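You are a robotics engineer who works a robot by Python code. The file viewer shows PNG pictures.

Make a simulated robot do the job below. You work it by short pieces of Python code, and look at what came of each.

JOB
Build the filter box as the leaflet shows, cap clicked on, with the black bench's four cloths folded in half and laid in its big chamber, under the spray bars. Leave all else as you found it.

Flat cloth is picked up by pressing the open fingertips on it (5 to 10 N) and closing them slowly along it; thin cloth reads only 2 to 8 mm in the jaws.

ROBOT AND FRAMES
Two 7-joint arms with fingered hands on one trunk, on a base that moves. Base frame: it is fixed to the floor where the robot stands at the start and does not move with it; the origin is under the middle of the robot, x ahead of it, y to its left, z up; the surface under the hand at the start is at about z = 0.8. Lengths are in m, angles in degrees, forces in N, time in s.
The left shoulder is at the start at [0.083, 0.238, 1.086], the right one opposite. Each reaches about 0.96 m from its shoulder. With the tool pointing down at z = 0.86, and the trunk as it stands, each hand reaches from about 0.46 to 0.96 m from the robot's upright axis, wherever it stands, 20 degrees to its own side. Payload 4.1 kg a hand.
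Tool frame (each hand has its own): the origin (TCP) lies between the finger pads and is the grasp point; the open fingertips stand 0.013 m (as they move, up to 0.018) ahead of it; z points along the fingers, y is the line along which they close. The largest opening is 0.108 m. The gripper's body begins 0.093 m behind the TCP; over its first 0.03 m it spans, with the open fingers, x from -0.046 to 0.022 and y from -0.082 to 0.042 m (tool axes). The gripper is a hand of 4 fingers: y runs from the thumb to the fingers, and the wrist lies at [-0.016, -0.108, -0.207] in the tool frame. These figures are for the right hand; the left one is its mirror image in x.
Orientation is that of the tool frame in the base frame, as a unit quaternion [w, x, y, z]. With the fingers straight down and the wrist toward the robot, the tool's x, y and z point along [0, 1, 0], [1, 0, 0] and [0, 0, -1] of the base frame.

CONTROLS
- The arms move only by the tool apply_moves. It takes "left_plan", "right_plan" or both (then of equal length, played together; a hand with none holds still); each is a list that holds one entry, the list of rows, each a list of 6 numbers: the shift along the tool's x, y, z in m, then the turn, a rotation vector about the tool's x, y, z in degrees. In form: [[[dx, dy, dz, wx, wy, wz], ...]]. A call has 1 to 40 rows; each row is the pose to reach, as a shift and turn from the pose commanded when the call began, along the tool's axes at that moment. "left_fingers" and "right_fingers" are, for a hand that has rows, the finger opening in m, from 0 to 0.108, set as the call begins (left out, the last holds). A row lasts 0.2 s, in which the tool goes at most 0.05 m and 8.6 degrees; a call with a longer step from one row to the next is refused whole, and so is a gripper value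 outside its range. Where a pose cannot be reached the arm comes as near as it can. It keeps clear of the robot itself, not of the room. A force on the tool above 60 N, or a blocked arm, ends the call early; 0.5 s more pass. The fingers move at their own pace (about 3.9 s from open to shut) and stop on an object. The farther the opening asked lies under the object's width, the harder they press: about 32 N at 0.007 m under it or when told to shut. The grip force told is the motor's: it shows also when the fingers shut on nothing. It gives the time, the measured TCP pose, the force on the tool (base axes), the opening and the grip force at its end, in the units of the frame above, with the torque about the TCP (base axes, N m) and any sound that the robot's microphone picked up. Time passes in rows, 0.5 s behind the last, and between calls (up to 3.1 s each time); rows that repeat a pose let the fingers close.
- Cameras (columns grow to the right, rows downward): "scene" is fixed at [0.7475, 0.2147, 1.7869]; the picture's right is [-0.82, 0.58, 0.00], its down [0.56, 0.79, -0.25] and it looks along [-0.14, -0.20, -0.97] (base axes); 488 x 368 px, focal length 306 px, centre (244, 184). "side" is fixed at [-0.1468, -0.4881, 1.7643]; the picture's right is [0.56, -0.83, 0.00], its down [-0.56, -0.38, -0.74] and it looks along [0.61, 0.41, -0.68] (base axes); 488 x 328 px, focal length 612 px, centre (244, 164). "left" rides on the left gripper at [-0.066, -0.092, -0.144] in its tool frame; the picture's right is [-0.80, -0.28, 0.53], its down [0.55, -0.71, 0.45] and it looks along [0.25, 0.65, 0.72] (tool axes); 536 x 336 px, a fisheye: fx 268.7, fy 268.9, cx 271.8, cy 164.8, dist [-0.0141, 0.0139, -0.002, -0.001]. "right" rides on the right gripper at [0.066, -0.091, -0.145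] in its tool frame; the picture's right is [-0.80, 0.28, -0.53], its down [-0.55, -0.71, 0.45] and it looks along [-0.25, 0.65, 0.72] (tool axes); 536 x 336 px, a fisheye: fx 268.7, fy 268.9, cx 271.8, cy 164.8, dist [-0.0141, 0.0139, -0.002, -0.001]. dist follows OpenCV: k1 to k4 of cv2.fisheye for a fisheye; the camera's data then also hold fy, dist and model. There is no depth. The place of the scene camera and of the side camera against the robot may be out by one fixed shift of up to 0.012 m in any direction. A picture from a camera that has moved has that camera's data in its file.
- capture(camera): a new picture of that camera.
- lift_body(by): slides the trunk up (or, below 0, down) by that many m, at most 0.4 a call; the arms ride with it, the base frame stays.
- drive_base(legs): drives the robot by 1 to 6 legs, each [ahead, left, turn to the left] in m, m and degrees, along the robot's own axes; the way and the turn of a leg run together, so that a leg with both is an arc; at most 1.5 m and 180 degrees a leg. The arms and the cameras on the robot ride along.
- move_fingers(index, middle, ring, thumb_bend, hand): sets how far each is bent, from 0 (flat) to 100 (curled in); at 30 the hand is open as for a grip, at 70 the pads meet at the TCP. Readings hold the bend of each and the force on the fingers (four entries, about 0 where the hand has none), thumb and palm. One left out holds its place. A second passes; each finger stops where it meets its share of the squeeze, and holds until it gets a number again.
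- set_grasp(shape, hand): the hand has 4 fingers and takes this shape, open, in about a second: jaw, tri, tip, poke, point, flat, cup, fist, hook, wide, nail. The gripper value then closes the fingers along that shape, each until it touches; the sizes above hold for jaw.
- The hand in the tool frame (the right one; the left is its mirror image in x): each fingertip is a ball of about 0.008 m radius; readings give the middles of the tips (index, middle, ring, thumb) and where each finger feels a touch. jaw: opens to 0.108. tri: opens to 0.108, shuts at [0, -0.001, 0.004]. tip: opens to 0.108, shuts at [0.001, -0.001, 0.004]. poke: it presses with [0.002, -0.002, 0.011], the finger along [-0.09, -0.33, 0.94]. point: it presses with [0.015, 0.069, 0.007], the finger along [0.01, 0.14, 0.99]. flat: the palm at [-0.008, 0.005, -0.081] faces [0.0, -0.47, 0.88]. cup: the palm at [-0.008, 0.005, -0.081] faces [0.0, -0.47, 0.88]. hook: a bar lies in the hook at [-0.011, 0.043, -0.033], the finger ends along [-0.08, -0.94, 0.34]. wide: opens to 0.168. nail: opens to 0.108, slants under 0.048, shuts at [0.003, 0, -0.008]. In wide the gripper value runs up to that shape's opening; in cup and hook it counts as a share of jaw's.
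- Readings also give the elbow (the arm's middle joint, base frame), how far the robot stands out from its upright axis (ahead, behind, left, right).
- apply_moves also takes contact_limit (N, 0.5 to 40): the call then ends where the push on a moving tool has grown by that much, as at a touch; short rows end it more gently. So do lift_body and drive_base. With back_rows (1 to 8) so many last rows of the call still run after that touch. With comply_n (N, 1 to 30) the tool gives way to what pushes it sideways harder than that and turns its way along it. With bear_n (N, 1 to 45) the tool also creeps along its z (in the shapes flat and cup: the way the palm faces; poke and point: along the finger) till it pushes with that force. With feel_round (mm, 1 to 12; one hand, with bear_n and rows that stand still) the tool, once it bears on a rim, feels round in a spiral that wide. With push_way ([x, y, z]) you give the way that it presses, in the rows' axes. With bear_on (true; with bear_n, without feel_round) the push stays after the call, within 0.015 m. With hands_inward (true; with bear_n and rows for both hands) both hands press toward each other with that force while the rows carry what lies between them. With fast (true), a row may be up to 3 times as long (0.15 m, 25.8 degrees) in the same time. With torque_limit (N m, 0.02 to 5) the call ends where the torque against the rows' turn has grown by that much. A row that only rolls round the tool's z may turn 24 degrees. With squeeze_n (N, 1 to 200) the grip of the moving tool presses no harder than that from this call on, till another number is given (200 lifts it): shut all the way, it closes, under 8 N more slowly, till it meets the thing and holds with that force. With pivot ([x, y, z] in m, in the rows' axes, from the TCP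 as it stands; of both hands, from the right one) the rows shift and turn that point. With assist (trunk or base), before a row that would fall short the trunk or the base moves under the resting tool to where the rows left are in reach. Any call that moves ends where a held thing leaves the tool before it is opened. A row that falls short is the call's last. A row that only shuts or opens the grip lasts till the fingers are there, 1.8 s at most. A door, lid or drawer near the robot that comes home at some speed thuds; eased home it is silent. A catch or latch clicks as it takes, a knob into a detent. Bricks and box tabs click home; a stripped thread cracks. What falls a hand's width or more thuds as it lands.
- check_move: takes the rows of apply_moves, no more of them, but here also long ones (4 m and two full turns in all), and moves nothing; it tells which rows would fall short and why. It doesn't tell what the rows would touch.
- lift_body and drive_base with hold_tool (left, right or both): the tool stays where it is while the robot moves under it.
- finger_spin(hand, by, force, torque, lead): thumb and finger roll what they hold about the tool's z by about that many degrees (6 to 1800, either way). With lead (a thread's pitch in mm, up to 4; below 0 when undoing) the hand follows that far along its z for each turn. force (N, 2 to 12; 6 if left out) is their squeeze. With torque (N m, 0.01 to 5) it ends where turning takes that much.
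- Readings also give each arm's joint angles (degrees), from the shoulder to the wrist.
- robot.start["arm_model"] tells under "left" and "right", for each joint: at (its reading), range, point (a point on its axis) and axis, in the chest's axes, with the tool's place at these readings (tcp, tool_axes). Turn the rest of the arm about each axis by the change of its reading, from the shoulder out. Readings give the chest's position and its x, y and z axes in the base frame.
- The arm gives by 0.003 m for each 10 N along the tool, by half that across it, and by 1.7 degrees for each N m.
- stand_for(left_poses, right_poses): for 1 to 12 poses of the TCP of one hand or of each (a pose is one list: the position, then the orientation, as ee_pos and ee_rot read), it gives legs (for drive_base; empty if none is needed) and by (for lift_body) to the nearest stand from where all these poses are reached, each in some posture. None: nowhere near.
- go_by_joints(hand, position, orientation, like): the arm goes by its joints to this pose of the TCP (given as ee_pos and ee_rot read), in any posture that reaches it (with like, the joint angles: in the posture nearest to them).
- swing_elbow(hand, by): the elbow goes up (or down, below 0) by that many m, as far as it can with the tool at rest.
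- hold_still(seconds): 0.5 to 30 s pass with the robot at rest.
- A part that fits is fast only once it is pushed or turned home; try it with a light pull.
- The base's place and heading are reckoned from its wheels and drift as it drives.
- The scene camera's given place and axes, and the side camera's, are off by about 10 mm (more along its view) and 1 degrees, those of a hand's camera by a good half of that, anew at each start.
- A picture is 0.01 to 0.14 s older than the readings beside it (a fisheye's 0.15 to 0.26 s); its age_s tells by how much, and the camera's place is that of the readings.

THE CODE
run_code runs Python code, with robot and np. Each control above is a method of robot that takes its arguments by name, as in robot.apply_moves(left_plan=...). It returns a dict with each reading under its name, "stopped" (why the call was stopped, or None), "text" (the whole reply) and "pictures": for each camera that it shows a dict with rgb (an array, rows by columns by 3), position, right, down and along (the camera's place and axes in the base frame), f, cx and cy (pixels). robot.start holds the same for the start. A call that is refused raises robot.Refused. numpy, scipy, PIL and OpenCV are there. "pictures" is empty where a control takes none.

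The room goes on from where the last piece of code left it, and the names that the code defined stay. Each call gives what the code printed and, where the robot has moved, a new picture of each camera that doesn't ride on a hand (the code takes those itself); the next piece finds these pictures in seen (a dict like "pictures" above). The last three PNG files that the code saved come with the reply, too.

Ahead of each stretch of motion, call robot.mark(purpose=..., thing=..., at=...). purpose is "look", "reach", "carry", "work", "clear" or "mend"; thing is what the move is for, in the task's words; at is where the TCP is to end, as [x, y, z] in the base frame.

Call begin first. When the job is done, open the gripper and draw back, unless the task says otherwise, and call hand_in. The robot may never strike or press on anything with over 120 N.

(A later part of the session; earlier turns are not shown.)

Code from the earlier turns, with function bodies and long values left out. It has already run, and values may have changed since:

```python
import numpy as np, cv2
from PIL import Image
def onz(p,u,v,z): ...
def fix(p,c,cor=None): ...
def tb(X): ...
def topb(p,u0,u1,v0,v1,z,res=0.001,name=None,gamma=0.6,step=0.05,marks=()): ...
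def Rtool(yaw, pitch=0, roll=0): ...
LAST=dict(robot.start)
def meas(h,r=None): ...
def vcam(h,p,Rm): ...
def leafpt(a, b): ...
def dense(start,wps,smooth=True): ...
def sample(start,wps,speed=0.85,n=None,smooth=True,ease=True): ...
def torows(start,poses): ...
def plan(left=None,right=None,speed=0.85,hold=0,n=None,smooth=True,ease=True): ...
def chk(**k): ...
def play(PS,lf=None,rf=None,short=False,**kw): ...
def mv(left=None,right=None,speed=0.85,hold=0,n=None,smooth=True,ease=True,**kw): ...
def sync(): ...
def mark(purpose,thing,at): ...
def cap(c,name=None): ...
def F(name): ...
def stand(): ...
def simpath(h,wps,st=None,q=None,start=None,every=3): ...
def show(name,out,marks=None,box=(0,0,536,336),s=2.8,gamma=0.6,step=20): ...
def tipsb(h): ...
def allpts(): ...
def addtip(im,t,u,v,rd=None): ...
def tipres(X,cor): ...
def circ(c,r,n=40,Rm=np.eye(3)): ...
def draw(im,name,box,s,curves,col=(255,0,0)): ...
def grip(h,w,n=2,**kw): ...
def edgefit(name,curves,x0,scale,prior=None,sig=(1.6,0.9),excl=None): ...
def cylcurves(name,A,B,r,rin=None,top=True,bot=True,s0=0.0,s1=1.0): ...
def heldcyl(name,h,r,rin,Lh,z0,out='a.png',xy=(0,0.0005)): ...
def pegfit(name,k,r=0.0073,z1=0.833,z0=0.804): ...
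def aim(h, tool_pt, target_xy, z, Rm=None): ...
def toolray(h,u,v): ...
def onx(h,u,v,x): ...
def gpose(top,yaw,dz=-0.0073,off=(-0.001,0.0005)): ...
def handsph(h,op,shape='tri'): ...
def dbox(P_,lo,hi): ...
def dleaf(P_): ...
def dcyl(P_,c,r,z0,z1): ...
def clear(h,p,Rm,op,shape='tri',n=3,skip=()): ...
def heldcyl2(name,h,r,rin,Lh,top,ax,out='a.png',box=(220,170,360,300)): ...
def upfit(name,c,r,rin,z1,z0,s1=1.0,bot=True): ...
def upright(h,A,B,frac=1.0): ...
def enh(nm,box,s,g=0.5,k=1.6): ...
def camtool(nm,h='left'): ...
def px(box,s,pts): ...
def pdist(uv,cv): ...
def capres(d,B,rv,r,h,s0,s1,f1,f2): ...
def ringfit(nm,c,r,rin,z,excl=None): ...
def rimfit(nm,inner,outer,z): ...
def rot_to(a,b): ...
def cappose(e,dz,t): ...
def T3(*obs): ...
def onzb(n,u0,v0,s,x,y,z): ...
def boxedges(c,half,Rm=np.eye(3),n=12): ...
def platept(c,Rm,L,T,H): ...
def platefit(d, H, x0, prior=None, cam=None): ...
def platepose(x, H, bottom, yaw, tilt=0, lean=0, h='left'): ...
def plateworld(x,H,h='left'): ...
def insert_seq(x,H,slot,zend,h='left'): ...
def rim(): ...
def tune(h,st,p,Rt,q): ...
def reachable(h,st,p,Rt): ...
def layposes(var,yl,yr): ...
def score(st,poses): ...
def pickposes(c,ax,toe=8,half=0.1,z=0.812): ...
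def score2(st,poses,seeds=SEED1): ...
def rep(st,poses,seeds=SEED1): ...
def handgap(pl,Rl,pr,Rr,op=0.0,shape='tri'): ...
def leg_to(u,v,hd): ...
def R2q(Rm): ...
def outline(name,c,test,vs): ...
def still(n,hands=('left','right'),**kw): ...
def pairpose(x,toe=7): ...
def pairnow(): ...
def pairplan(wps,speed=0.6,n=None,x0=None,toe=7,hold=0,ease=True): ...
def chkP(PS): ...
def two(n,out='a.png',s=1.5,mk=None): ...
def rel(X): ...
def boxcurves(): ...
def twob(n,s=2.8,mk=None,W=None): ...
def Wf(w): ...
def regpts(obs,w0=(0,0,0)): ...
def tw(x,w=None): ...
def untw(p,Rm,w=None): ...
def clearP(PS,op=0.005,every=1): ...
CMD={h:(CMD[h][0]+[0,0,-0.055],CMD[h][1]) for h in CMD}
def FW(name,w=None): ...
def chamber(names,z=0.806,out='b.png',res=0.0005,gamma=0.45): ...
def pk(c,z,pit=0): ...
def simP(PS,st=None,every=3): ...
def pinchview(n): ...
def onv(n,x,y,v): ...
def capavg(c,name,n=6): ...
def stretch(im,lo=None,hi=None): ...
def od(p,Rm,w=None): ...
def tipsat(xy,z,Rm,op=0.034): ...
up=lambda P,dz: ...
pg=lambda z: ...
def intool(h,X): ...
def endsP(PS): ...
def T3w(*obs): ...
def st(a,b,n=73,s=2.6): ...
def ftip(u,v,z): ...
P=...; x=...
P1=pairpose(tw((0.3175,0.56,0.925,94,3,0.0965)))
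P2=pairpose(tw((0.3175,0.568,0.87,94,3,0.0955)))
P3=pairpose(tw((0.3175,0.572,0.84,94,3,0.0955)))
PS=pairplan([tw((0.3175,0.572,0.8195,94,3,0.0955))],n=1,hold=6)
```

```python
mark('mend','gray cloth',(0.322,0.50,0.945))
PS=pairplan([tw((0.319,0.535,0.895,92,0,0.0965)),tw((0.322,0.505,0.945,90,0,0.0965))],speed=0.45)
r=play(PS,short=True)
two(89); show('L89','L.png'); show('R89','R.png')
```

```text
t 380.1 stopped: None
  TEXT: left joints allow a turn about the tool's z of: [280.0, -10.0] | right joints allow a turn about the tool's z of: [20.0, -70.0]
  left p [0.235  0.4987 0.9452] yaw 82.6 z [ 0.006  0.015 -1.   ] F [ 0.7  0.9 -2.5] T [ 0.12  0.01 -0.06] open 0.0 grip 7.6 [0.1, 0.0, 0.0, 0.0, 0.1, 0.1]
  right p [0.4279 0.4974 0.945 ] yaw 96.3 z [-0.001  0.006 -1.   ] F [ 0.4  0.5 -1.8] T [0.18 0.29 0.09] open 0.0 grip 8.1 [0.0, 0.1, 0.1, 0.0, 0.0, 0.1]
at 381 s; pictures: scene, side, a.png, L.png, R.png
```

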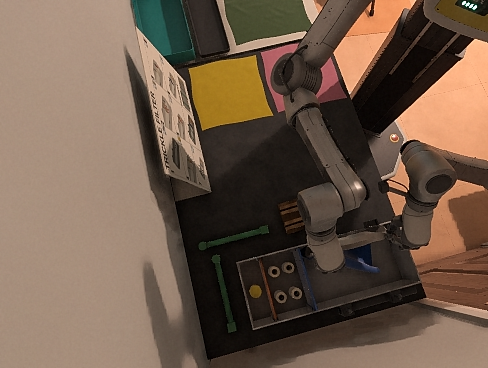

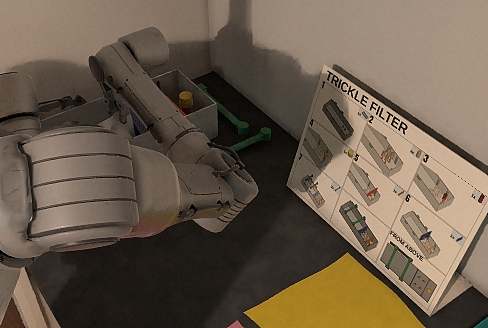

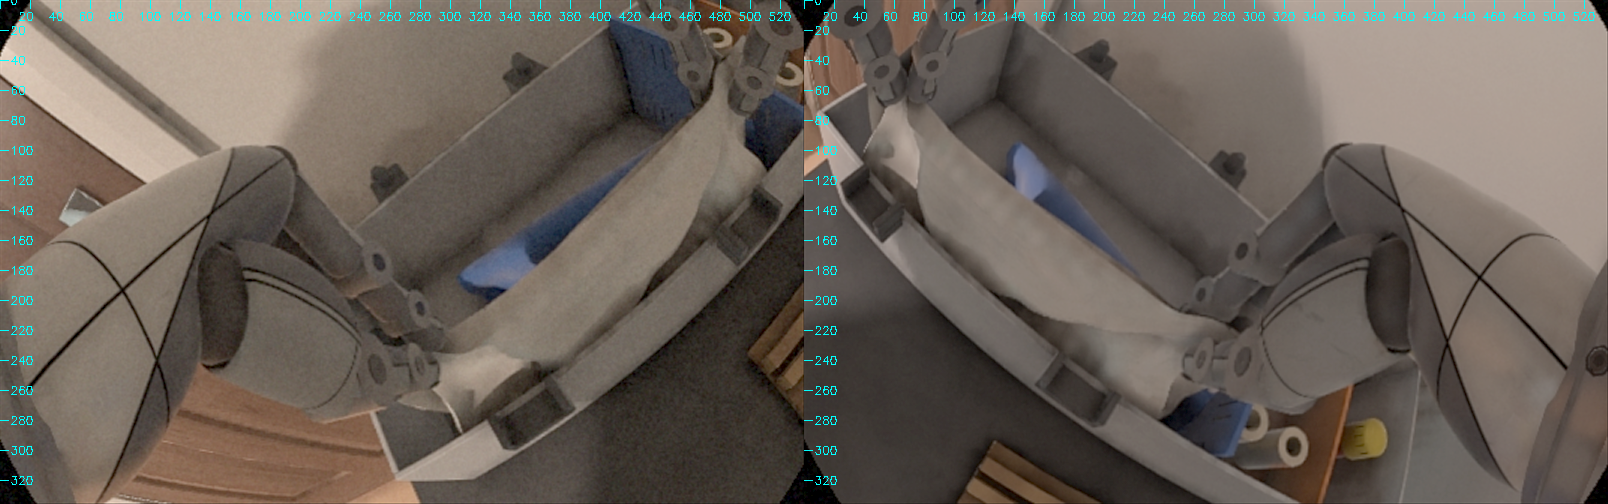

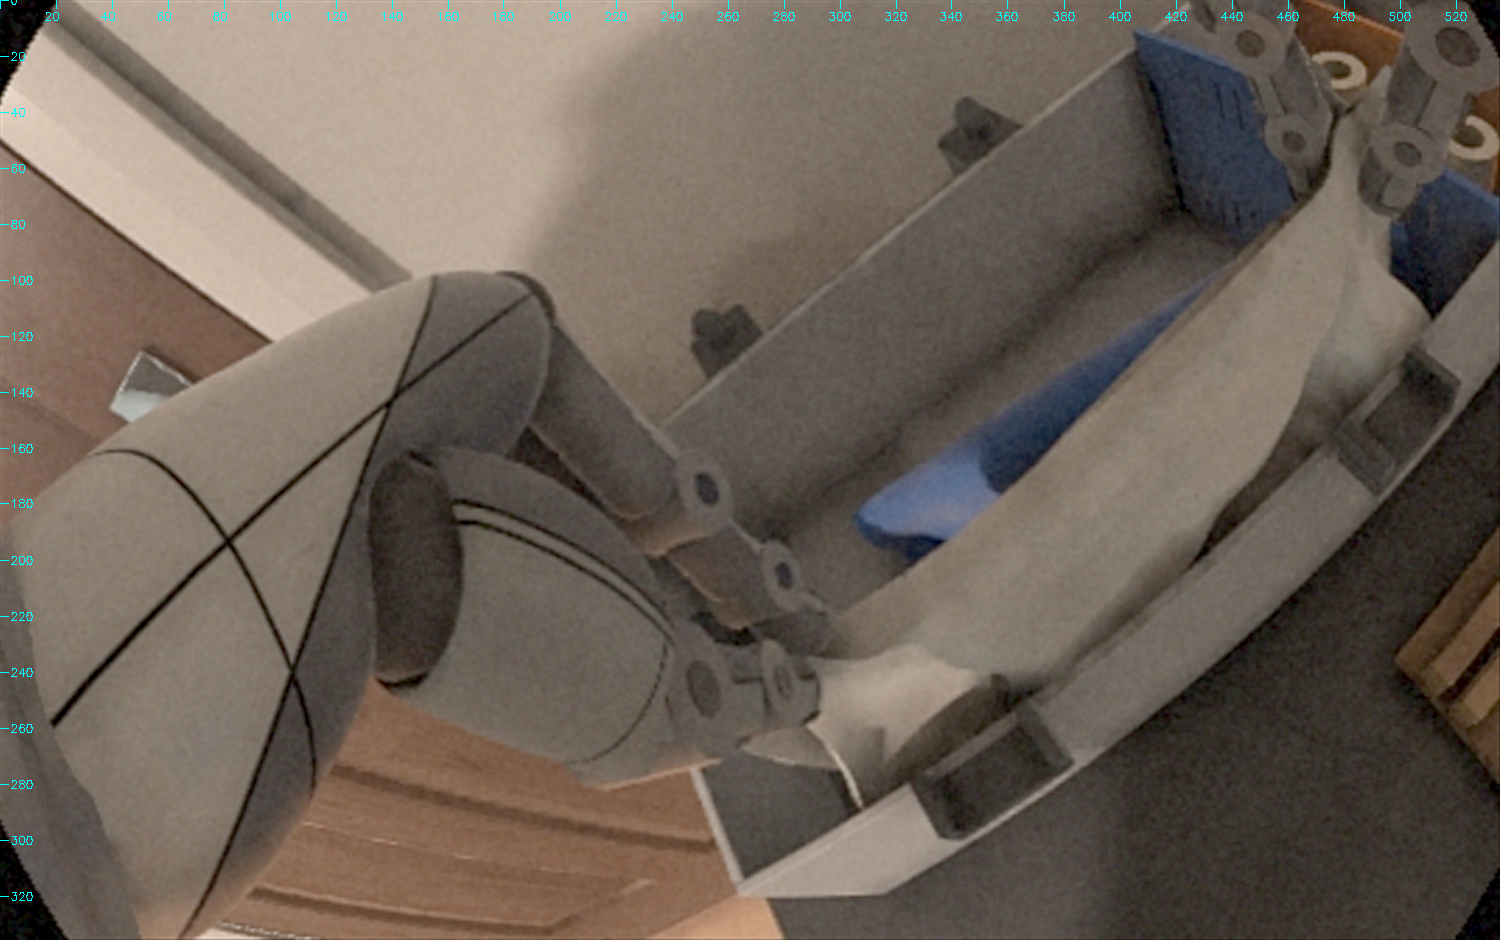

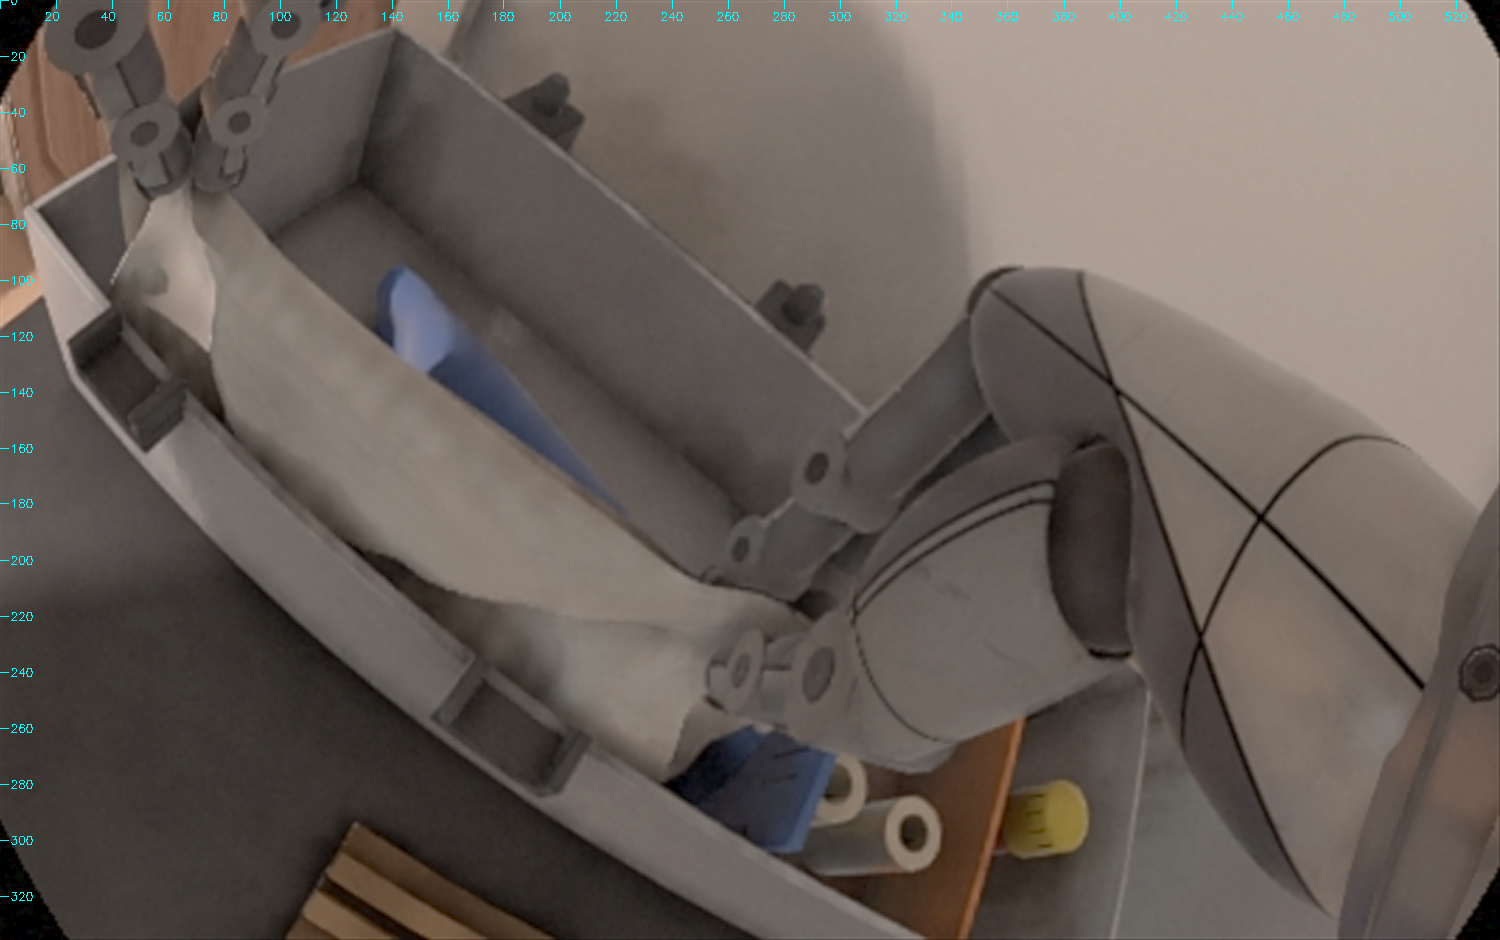

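```python
print(T3w(('L89',0,0,2.8,858,515),('R89',0,0,2.8,402,268)))
capavg('scene','S89',4)
im=show('S89',None,box=(290,195,430,315),s=9,gamma=0.55); Image.fromarray(im).save('a.png')
topb(F('S89'),0.12,0.52,0.40,0.70,0.82,0.0005,'b.png',gamma=0.5,step=0.025)
print(LAST['time_s'])
```

```text
(array([0.2445, 0.6007, 0.8304]), 0.1)
380.1
at 381 s; pictures: a.png, b.png
```

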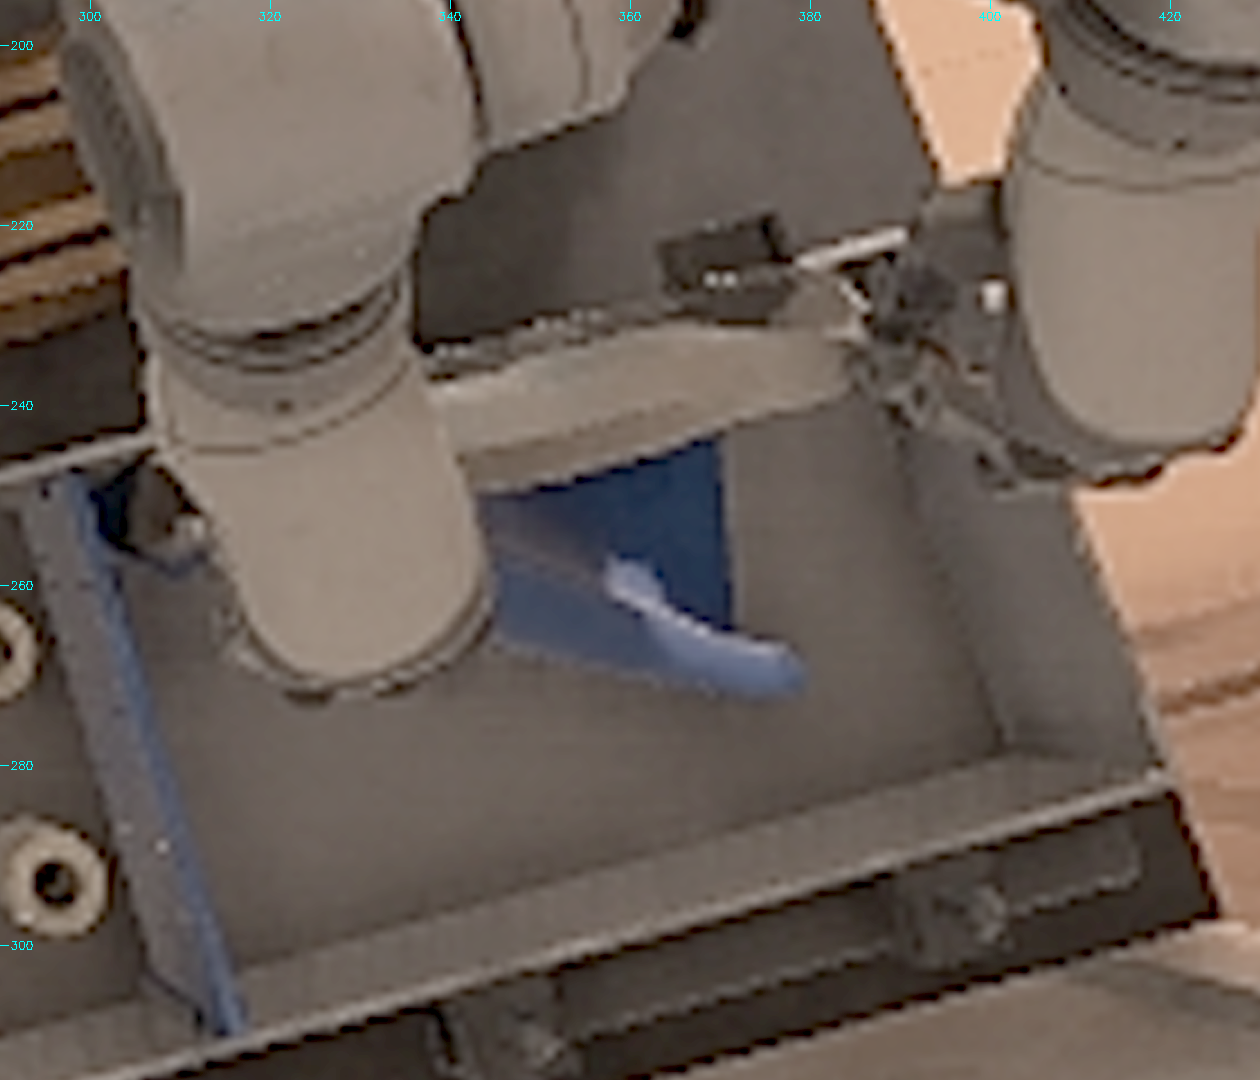

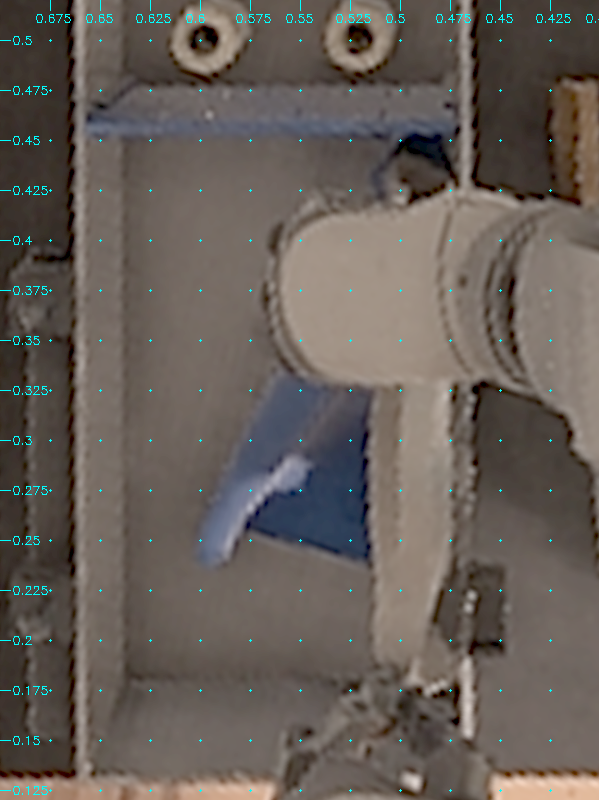

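```python
mark('mend','gray and blue cloths',(0.319,0.553,0.862))
PS=pairplan([tw((0.321,0.513,0.918,90,0,0.0965)),tw((0.319,0.538,0.882,91,0,0.0965)),tw((0.318,0.553,0.862,92,0,0.0965))],speed=0.3)
r=play(PS,short=True)
two(90); show('L90','L.png'); show('R90','R.png')
topb(fix(cap('scene','S90'),'scene'),0.12,0.52,0.40,0.70,0.82,0.0005,'b.png',gamma=0.5,step=0.025)
```

```text
t 383.0 stopped: None
  TEXT: left joints allow a turn about the tool's z of: [100.0, -50.0] | right joints allow a turn about the tool's z of: [20.0, -30.0]
  left p [0.2311 0.5433 0.8628] yaw 84.7 z [ 0.     0.014 -1.   ] F [ 0.8  0.8 -1.5] T [ 0.1  -0.04  0.16] open 0.0 grip 7.6 [0.1, 0.1, 0.0, 0.0, 0.0, 0.1]
  right p [0.4237 0.5488 0.8616] yaw 98.3 z [-0.     0.008 -1.   ] F [-0.3 -0.4  0.2] T [0.27 0.02 0.04] open 0.0 grip 7.5 [0.1, 0.1, 0.0, 0.0, 0.0, 0.0]
at 383 s; pictures: scene, side, L.png, R.png, b.png
```

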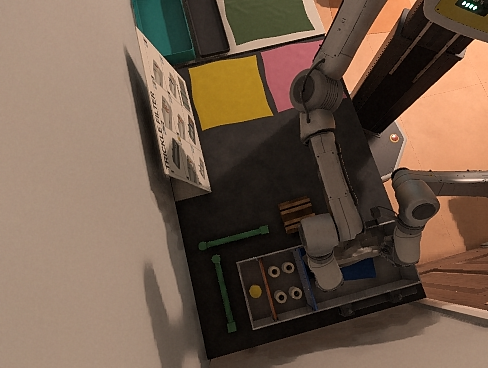

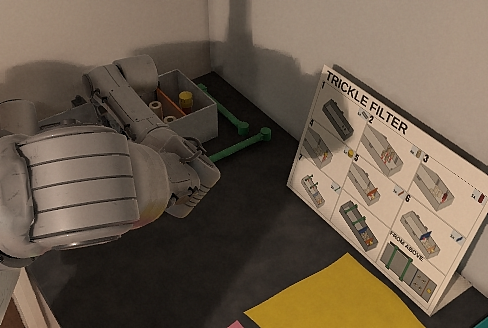

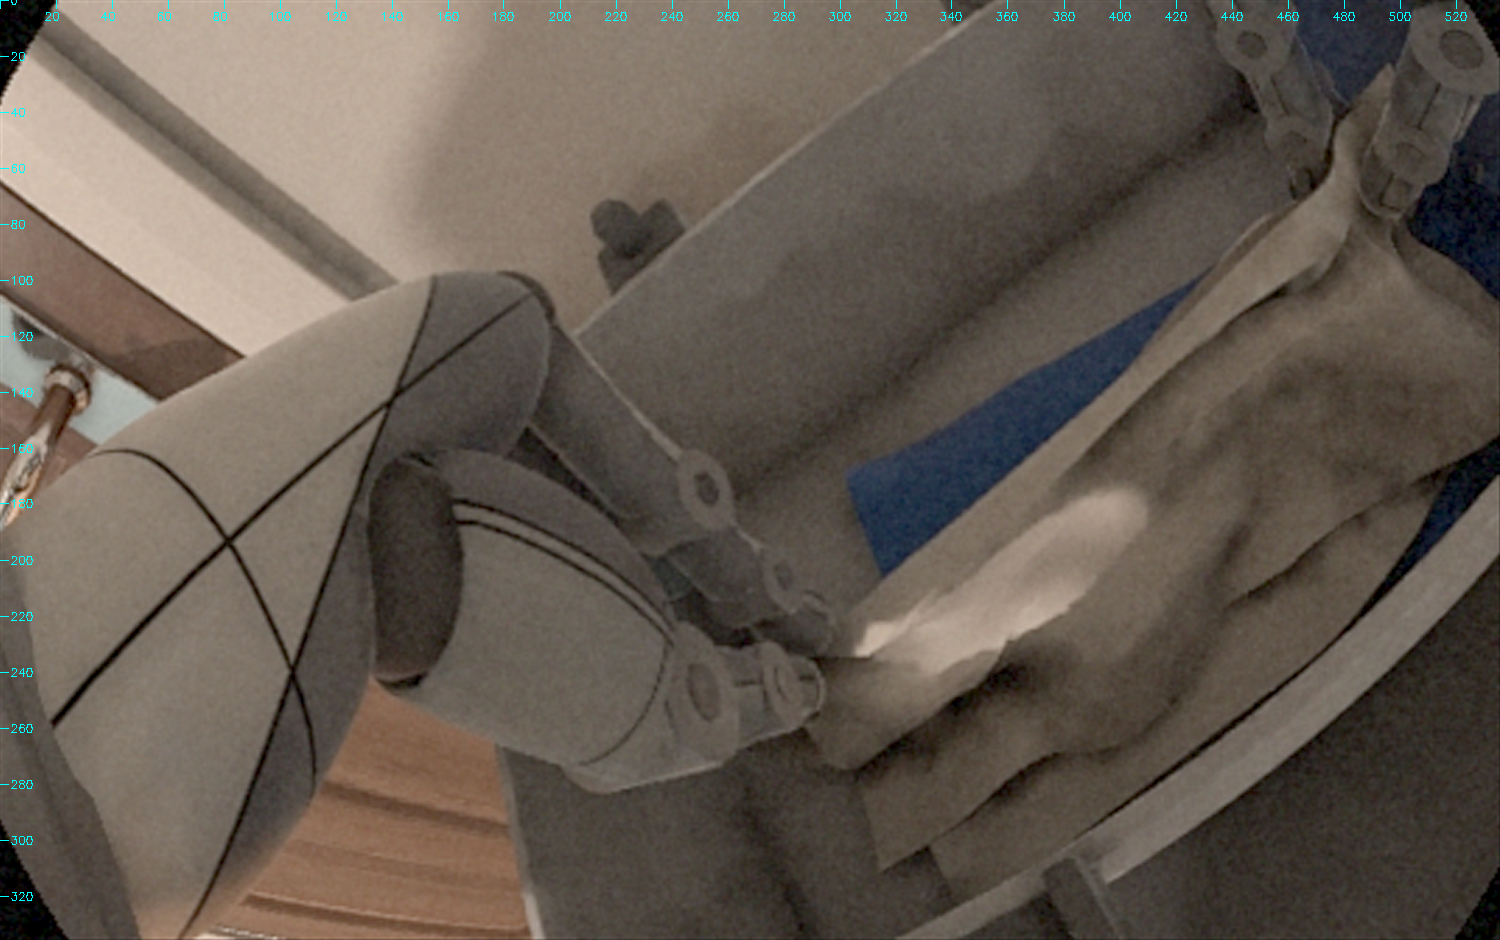

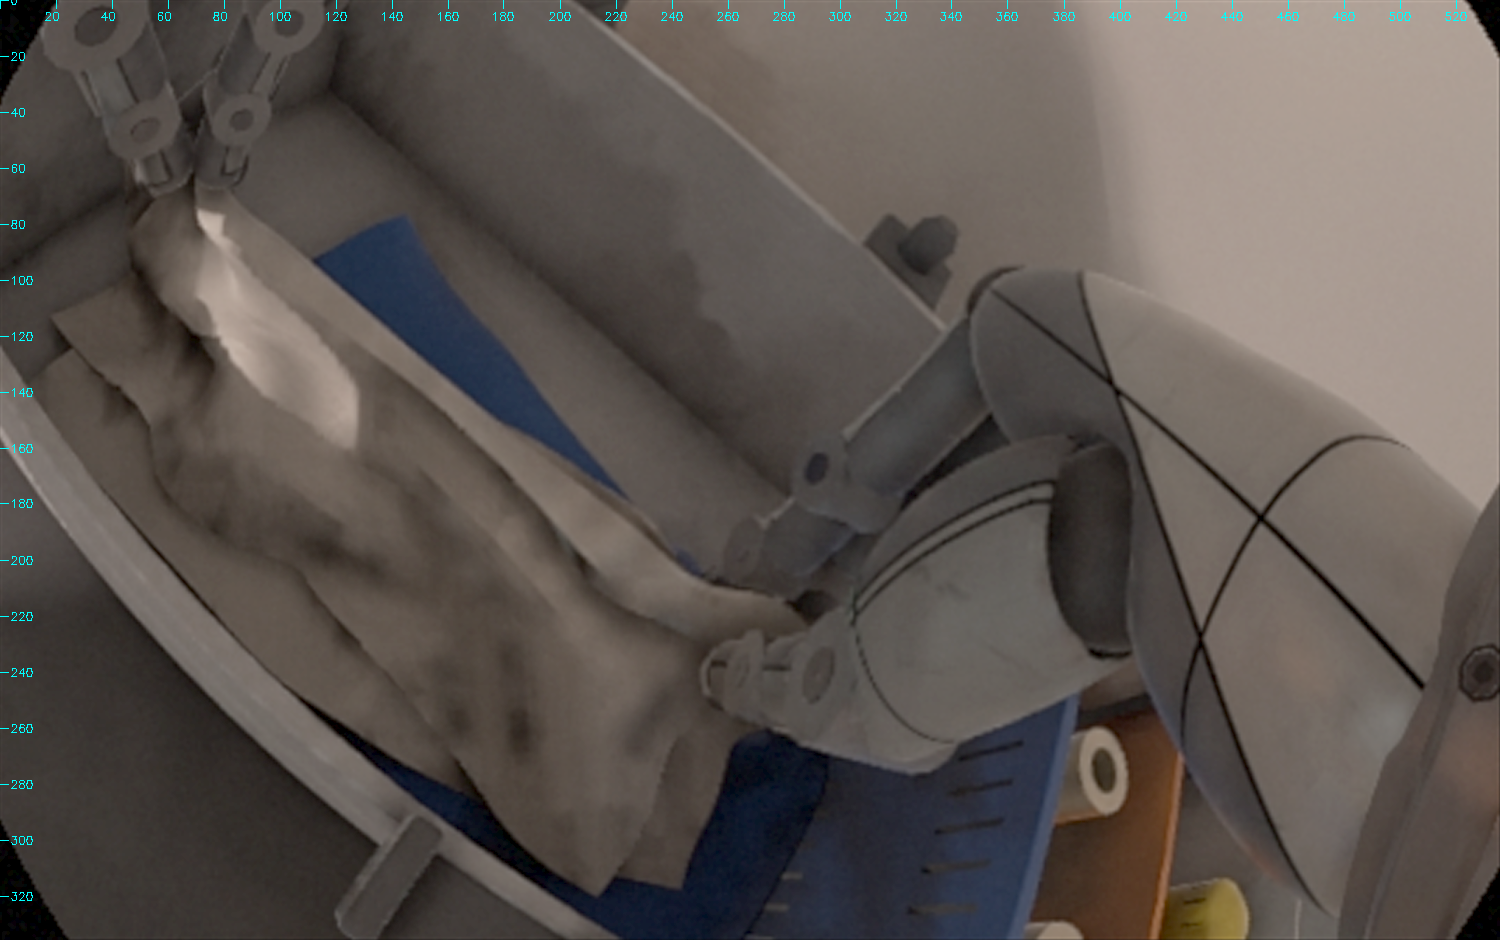

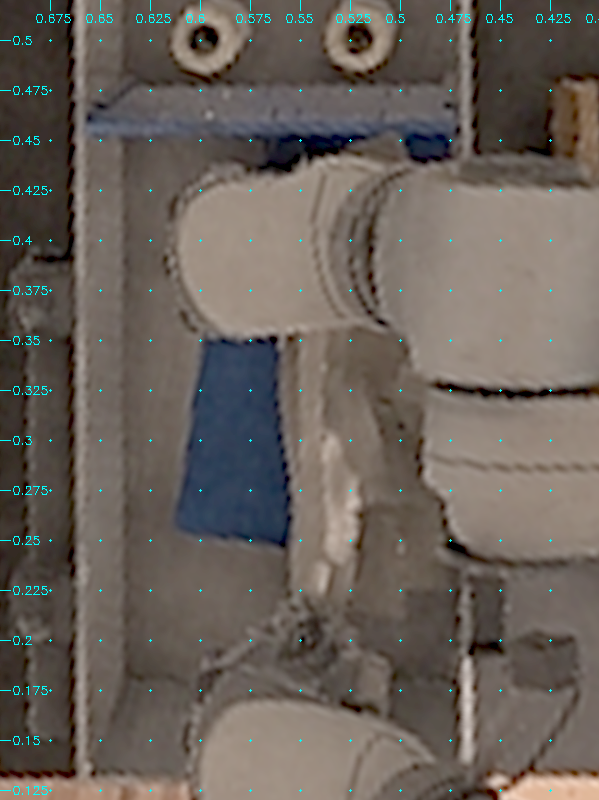

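```python
chamber(['L90','R90'],z=0.808)
print('bluecorner',T3w(('L90',0,0,2.8,848,468),('R90',0,0,2.8,403,216)))
print('C',T3w(('L90',0,0,2.8,880,868),('R90',0,0,2.8,52,316)))
for k,(x,y) in {'D':(598,895),'B':(682,888),'bluefar1':(828,770),'bluefar2':(778,890)}.items():
    print(k,[tb(onz(FW('R90'),x/2.8,y/2.8,z)).round(3) for z in (0.805,0.82,0.835)])
capavg('right','R91',4); capavg('left','L91',4)
a=show('R91',None,box=(130,150,330,336),s=6,gamma=0.5); Image.fromarray(stretch(a)).save('R.png')
a=show('L91',None,box=(380,0,536,180),s=6,gamma=0.5); Image.fromarray(stretch(a)).save('L.png')
```

```text
bluecorner (array([0.2531, 0.6132, 0.8152]), 0.4)
C (array([0.2021, 0.5008, 0.804 ]), 0.2)
D [array([0.433, 0.487, 0.805]), array([0.428, 0.485, 0.82 ]), array([0.422, 0.483, 0.835])]
B [array([0.454, 0.502, 0.805]), array([0.447, 0.499, 0.82 ]), array([0.44 , 0.495, 0.835])]
bluefar1 [array([0.481, 0.562, 0.805]), array([0.472, 0.554, 0.82 ]), array([0.463, 0.546, 0.835])]
bluefar2 [array([0.482, 0.517, 0.805]), array([0.473, 0.513, 0.82 ]), array([0.464, 0.508, 0.835])]
at 383 s; pictures: b.png, R.png, L.png
```

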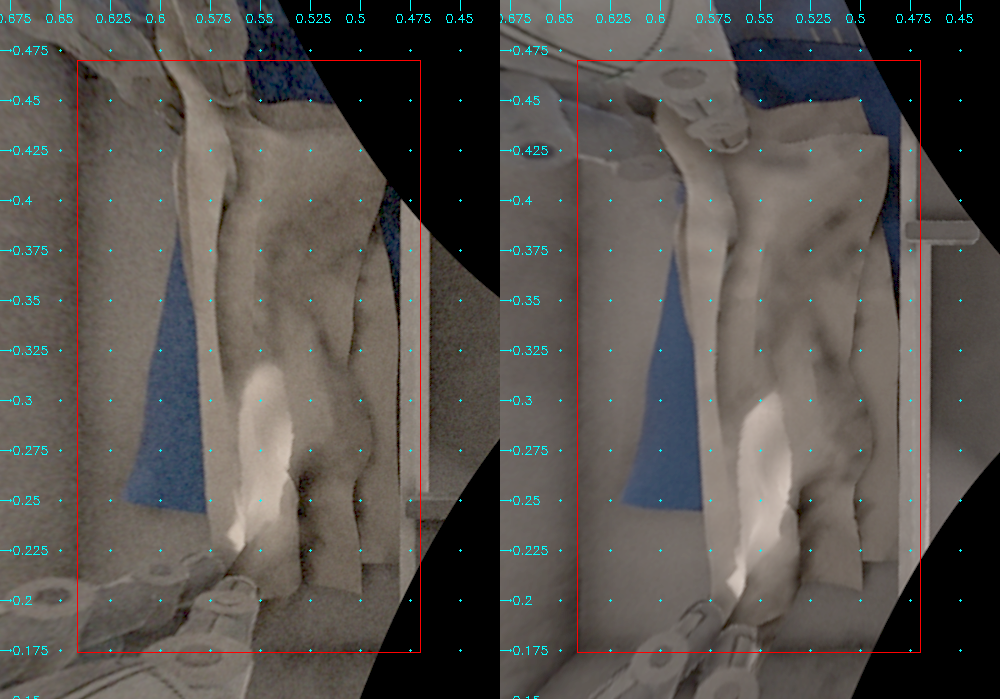

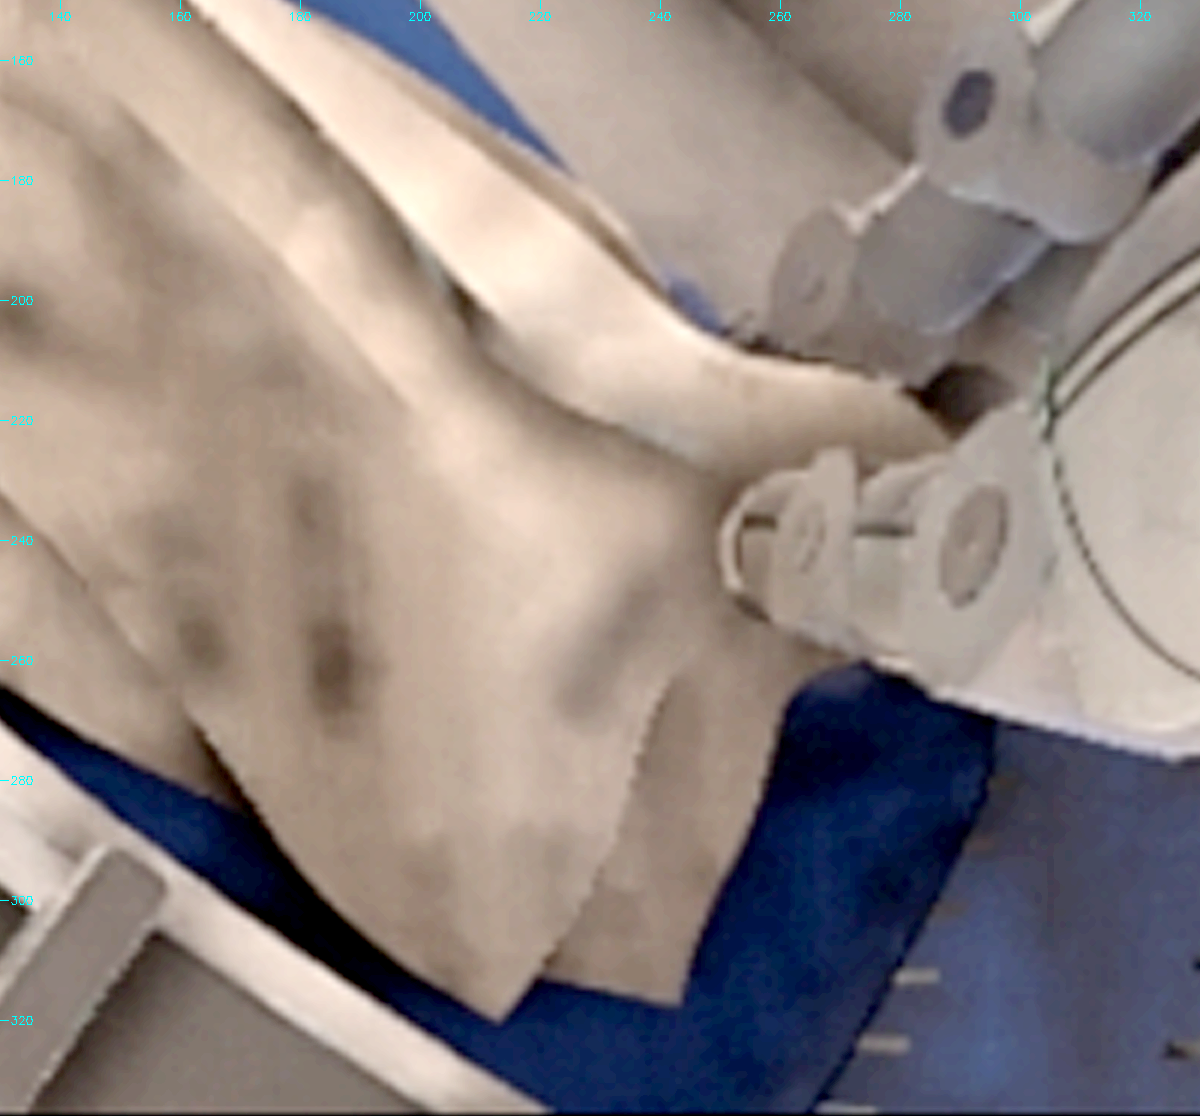

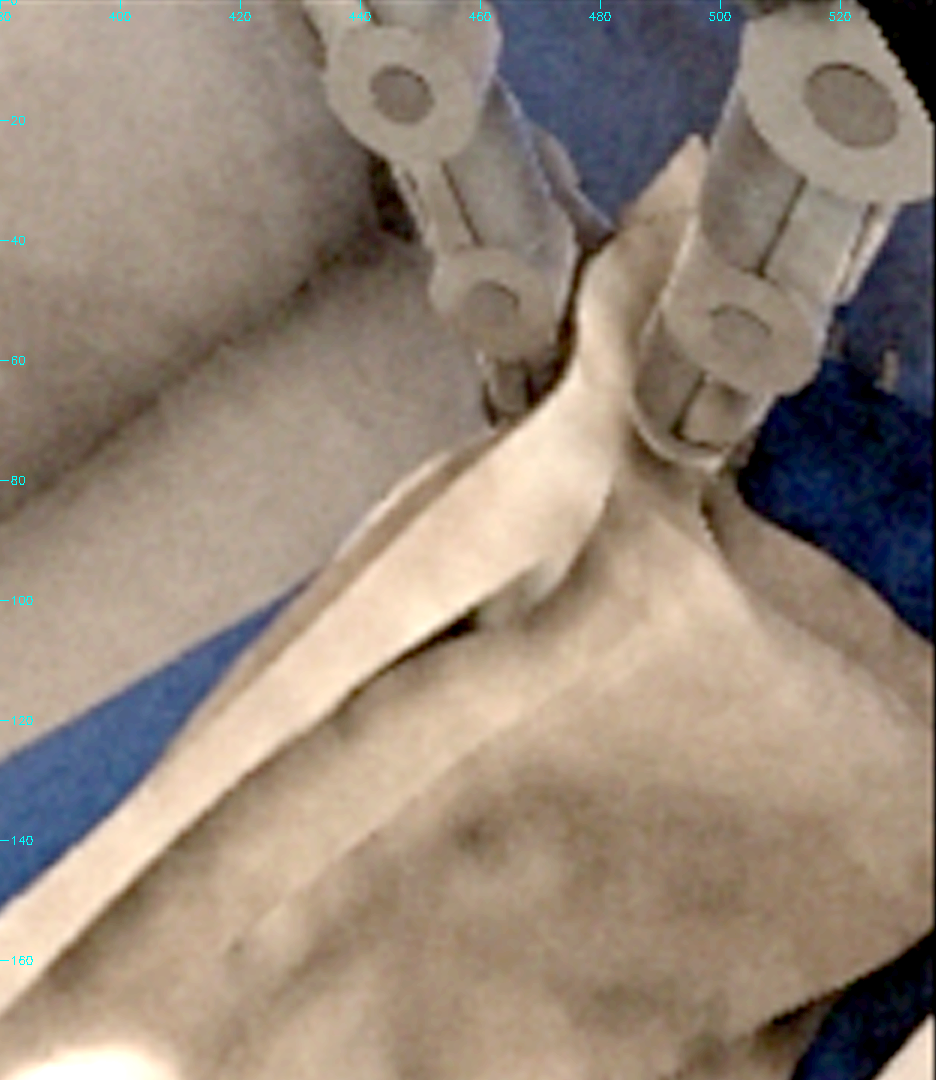

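```python
pr,Rr=untw(*CMD['right']); print(pr, untw(*CMD['left'])[0])
for p,yaw,pit in [((0.27,0.583,0.82),68,3),((0.27,0.586,0.82),62,5),((0.245,0.584,0.82),72,4),((0.222,0.582,0.82),76,4),((0.222,0.582,0.82),80,4)]:
    Rm=Rtool(yaw,pit)
    print(p,yaw,clear('left',p,Rm,0.0,skip=('bench',)),handgap(p,Rm,pr,Rr),np.linalg.norm(np.array(p)-pr).round(3))
A=od((0.25,0.572,0.85),Rtool(74,3)); B=od((0.27,0.585,0.828),Rtool(65,4)); C=od((0.222,0.582,0.82),Rtool(77,4))
PS=plan(left=[A,B,C],speed=0.4); chkP(PS); simP(PS,every=2)
```

```text
[0.41444121 0.5563678  0.862     ] [0.22155879 0.5496322  0.862     ]
(0.27, 0.583, 0.82) 68 [(0.0028, 'boxL', 'middle'), (0.0093, 'manif', 'middle'), (0.0252, 'cradles', 'cam')] (np.float64(0.0367), 'cam', 'cam') 0.153
(0.27, 0.586, 0.82) 62 [(0.0021, 'boxL', 'middle'), (0.008, 'manif', 'middle'), (0.0171, 'cradles', 'cam')] (np.float64(0.0505), 'cam', 'cam') 0.153
(0.245, 0.584, 0.82) 72 [(0.002, 'boxL', 'middle'), (0.0083, 'manif', 'middle'), (0.0185, 'cradles', 'cam')] (np.float64(0.0526), 'cam', 'cam') 0.177
(0.222, 0.582, 0.82) 76 [(0.0039, 'boxL', 'middle'), (0.0071, 'boxN', 'palm'), (0.0099, 'manif', 'middle')] (np.float64(0.0659), 'cam', 'cam') 0.199
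(0.222, 0.582, 0.82) 80 [(0.0039, 'boxL', 'middle'), (0.0065, 'boxN', 'palm'), (0.01, 'manif', 'middle')] (np.float64(0.0592), 'cam', 'cam') 0.199
11 rows: every row is in reach
left 
left 0 [0.236 0.548 0.861] err 0.000 0.0 marg 23 [ 38.  19. -63.  87.   4. -92.  97.] elb [-0.13  0.45  1.07]
left 2 [0.254 0.562 0.854] err 0.000 0.0 marg 30 [ 39.  19. -64.  84.   4. -85.  93.] elb [-0.13  0.46  1.07]
left 4 [0.272 0.574 0.84 ] err 0.000 0.0 marg 39 [ 40.  19. -65.  79.   4. -76.  89.] elb [-0.12  0.46  1.08]
left 6 [0.279 0.579 0.826] err 0.000 0.0 marg 41 [ 40.  18. -65.  75.   3. -71.  87.] elb [-0.12  0.45  1.07]
left 8 [0.254 0.578 0.821] err 0.000 0.0 marg 38 [ 37.  18. -63.  77.  -0. -77.  91.] elb [-0.13  0.44  1.06]
left 10 [0.232 0.577 0.82 ] err 0.000 0.0 marg 35 [ 34.  19. -61.  80.  -2. -80.  92.] elb [-0.15  0.44  1.05]
at 383 s; pictures: scene, side
```

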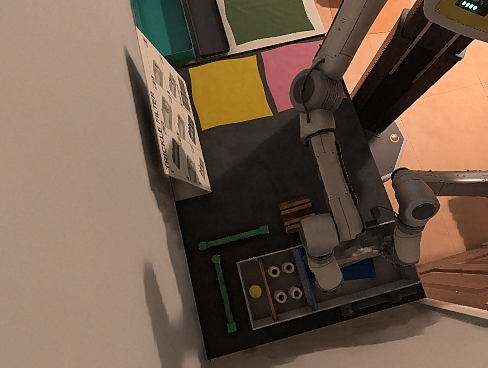

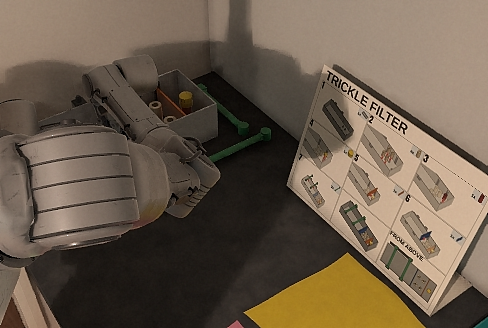

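```python
mark('mend','blue cloth',(0.223,0.582,0.82))
A=od((0.25,0.572,0.852),Rtool(74,3)); B=od((0.27,0.584,0.824),Rtool(66,4))
r=mv(left=[A,B],right=[od((0.408,0.56,0.862),untw(*CMD['right'])[1])],speed=0.4,short=True)
r=still(3,('left',),bear_n=4)
z=meas('left')[0][2]
PS=plan(left=[od((0.223,0.582,z),Rtool(77,4))],n=7)
r=play(PS,bear_n=4)
two(92); show('L92','L.png'); show('R92','R.png')
topb(fix(cap('scene','S92'),'scene'),0.12,0.52,0.40,0.70,0.82,0.0005,'b.png',gamma=0.5,step=0.025)
print(untw(*meas('left'))[0])
```

```text
t 385.1 stopped: None
  TEXT: left joints allow a turn about the tool's z of: [80.0, -50.0] | right joints allow a turn about the tool's z of: [50.0, -30.0]
  left p [0.28   0.5776 0.8254] yaw 65.4 z [ 0.028  0.065 -0.997] F [ 0.6 -1.6 -1.6] T [ 0.46 -0.11  0.11] open 0.0 grip 7.4 [0.1, 0.1, 0.1, 0.0, 0.0, 0.1]
  right p [0.4178 0.5528 0.8618] yaw 98.3 z [ 0.002  0.009 -1.   ] F [ 2.1 -1.1 -0.1] T [0.37 0.41 0.23] open 0.0 grip 7.2 [0.0, 0.0, 0.0, 0.0, 0.1, 0.1]
t 386.3 stopped: None
  TEXT: left joints allow a turn about the tool's z of: [80.0, -50.0]
  left p [0.2803 0.5777 0.8214] yaw 65.4 z [ 0.03   0.065 -0.997] F [0.5 0.4 3.8] T [ 0.09 -0.1   0.08] open 0.0 grip 7.7 [0.1, 0.0, 0.0, 0.1, 0.0, 0.0]
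    q [41.7, 19.6, -68.9, 75.9, 4.2, -70.6, 89.4] elbow [-0.121  0.463  1.08 ] tips [[-0.0085, 0.0, 0.0031], [0.0097, 0.0008, 0.004], [0.0266, -0.0034, -0.0709], [-0.0005, -0.0126, 0.0045]] chest z 1.3453
t 388.3 stopped: None
  TEXT: left joints allow a turn about the tool's z of: [150.0, -70.0]
  left p [0.2352 0.5763 0.8217] yaw 76.7 z [ 0.026  0.068 -0.997] F [4.1 0.1 3.9] T [ 0.15 -0.46  0.05] open 0.0 grip 7.4 [0.0, 0.0, 0.0, 0.1, 0.0, 0.0]
    q [37.0, 20.9, -65.6, 81.7, 0.6, -80.4, 96.0] elbow [-0.149  0.455  1.063] tips [[-0.0107, 0.0004, 0.0036], [0.0095, 0.0019, 0.0042], [0.0266, -0.0034, -0.0709], [-0.0005, -0.0106, 0.0037]] chest z 1.3452
[0.22516913 0.58176027 0.8217    ]
at 388 s; pictures: scene, side, L.png, R.png, b.png
```

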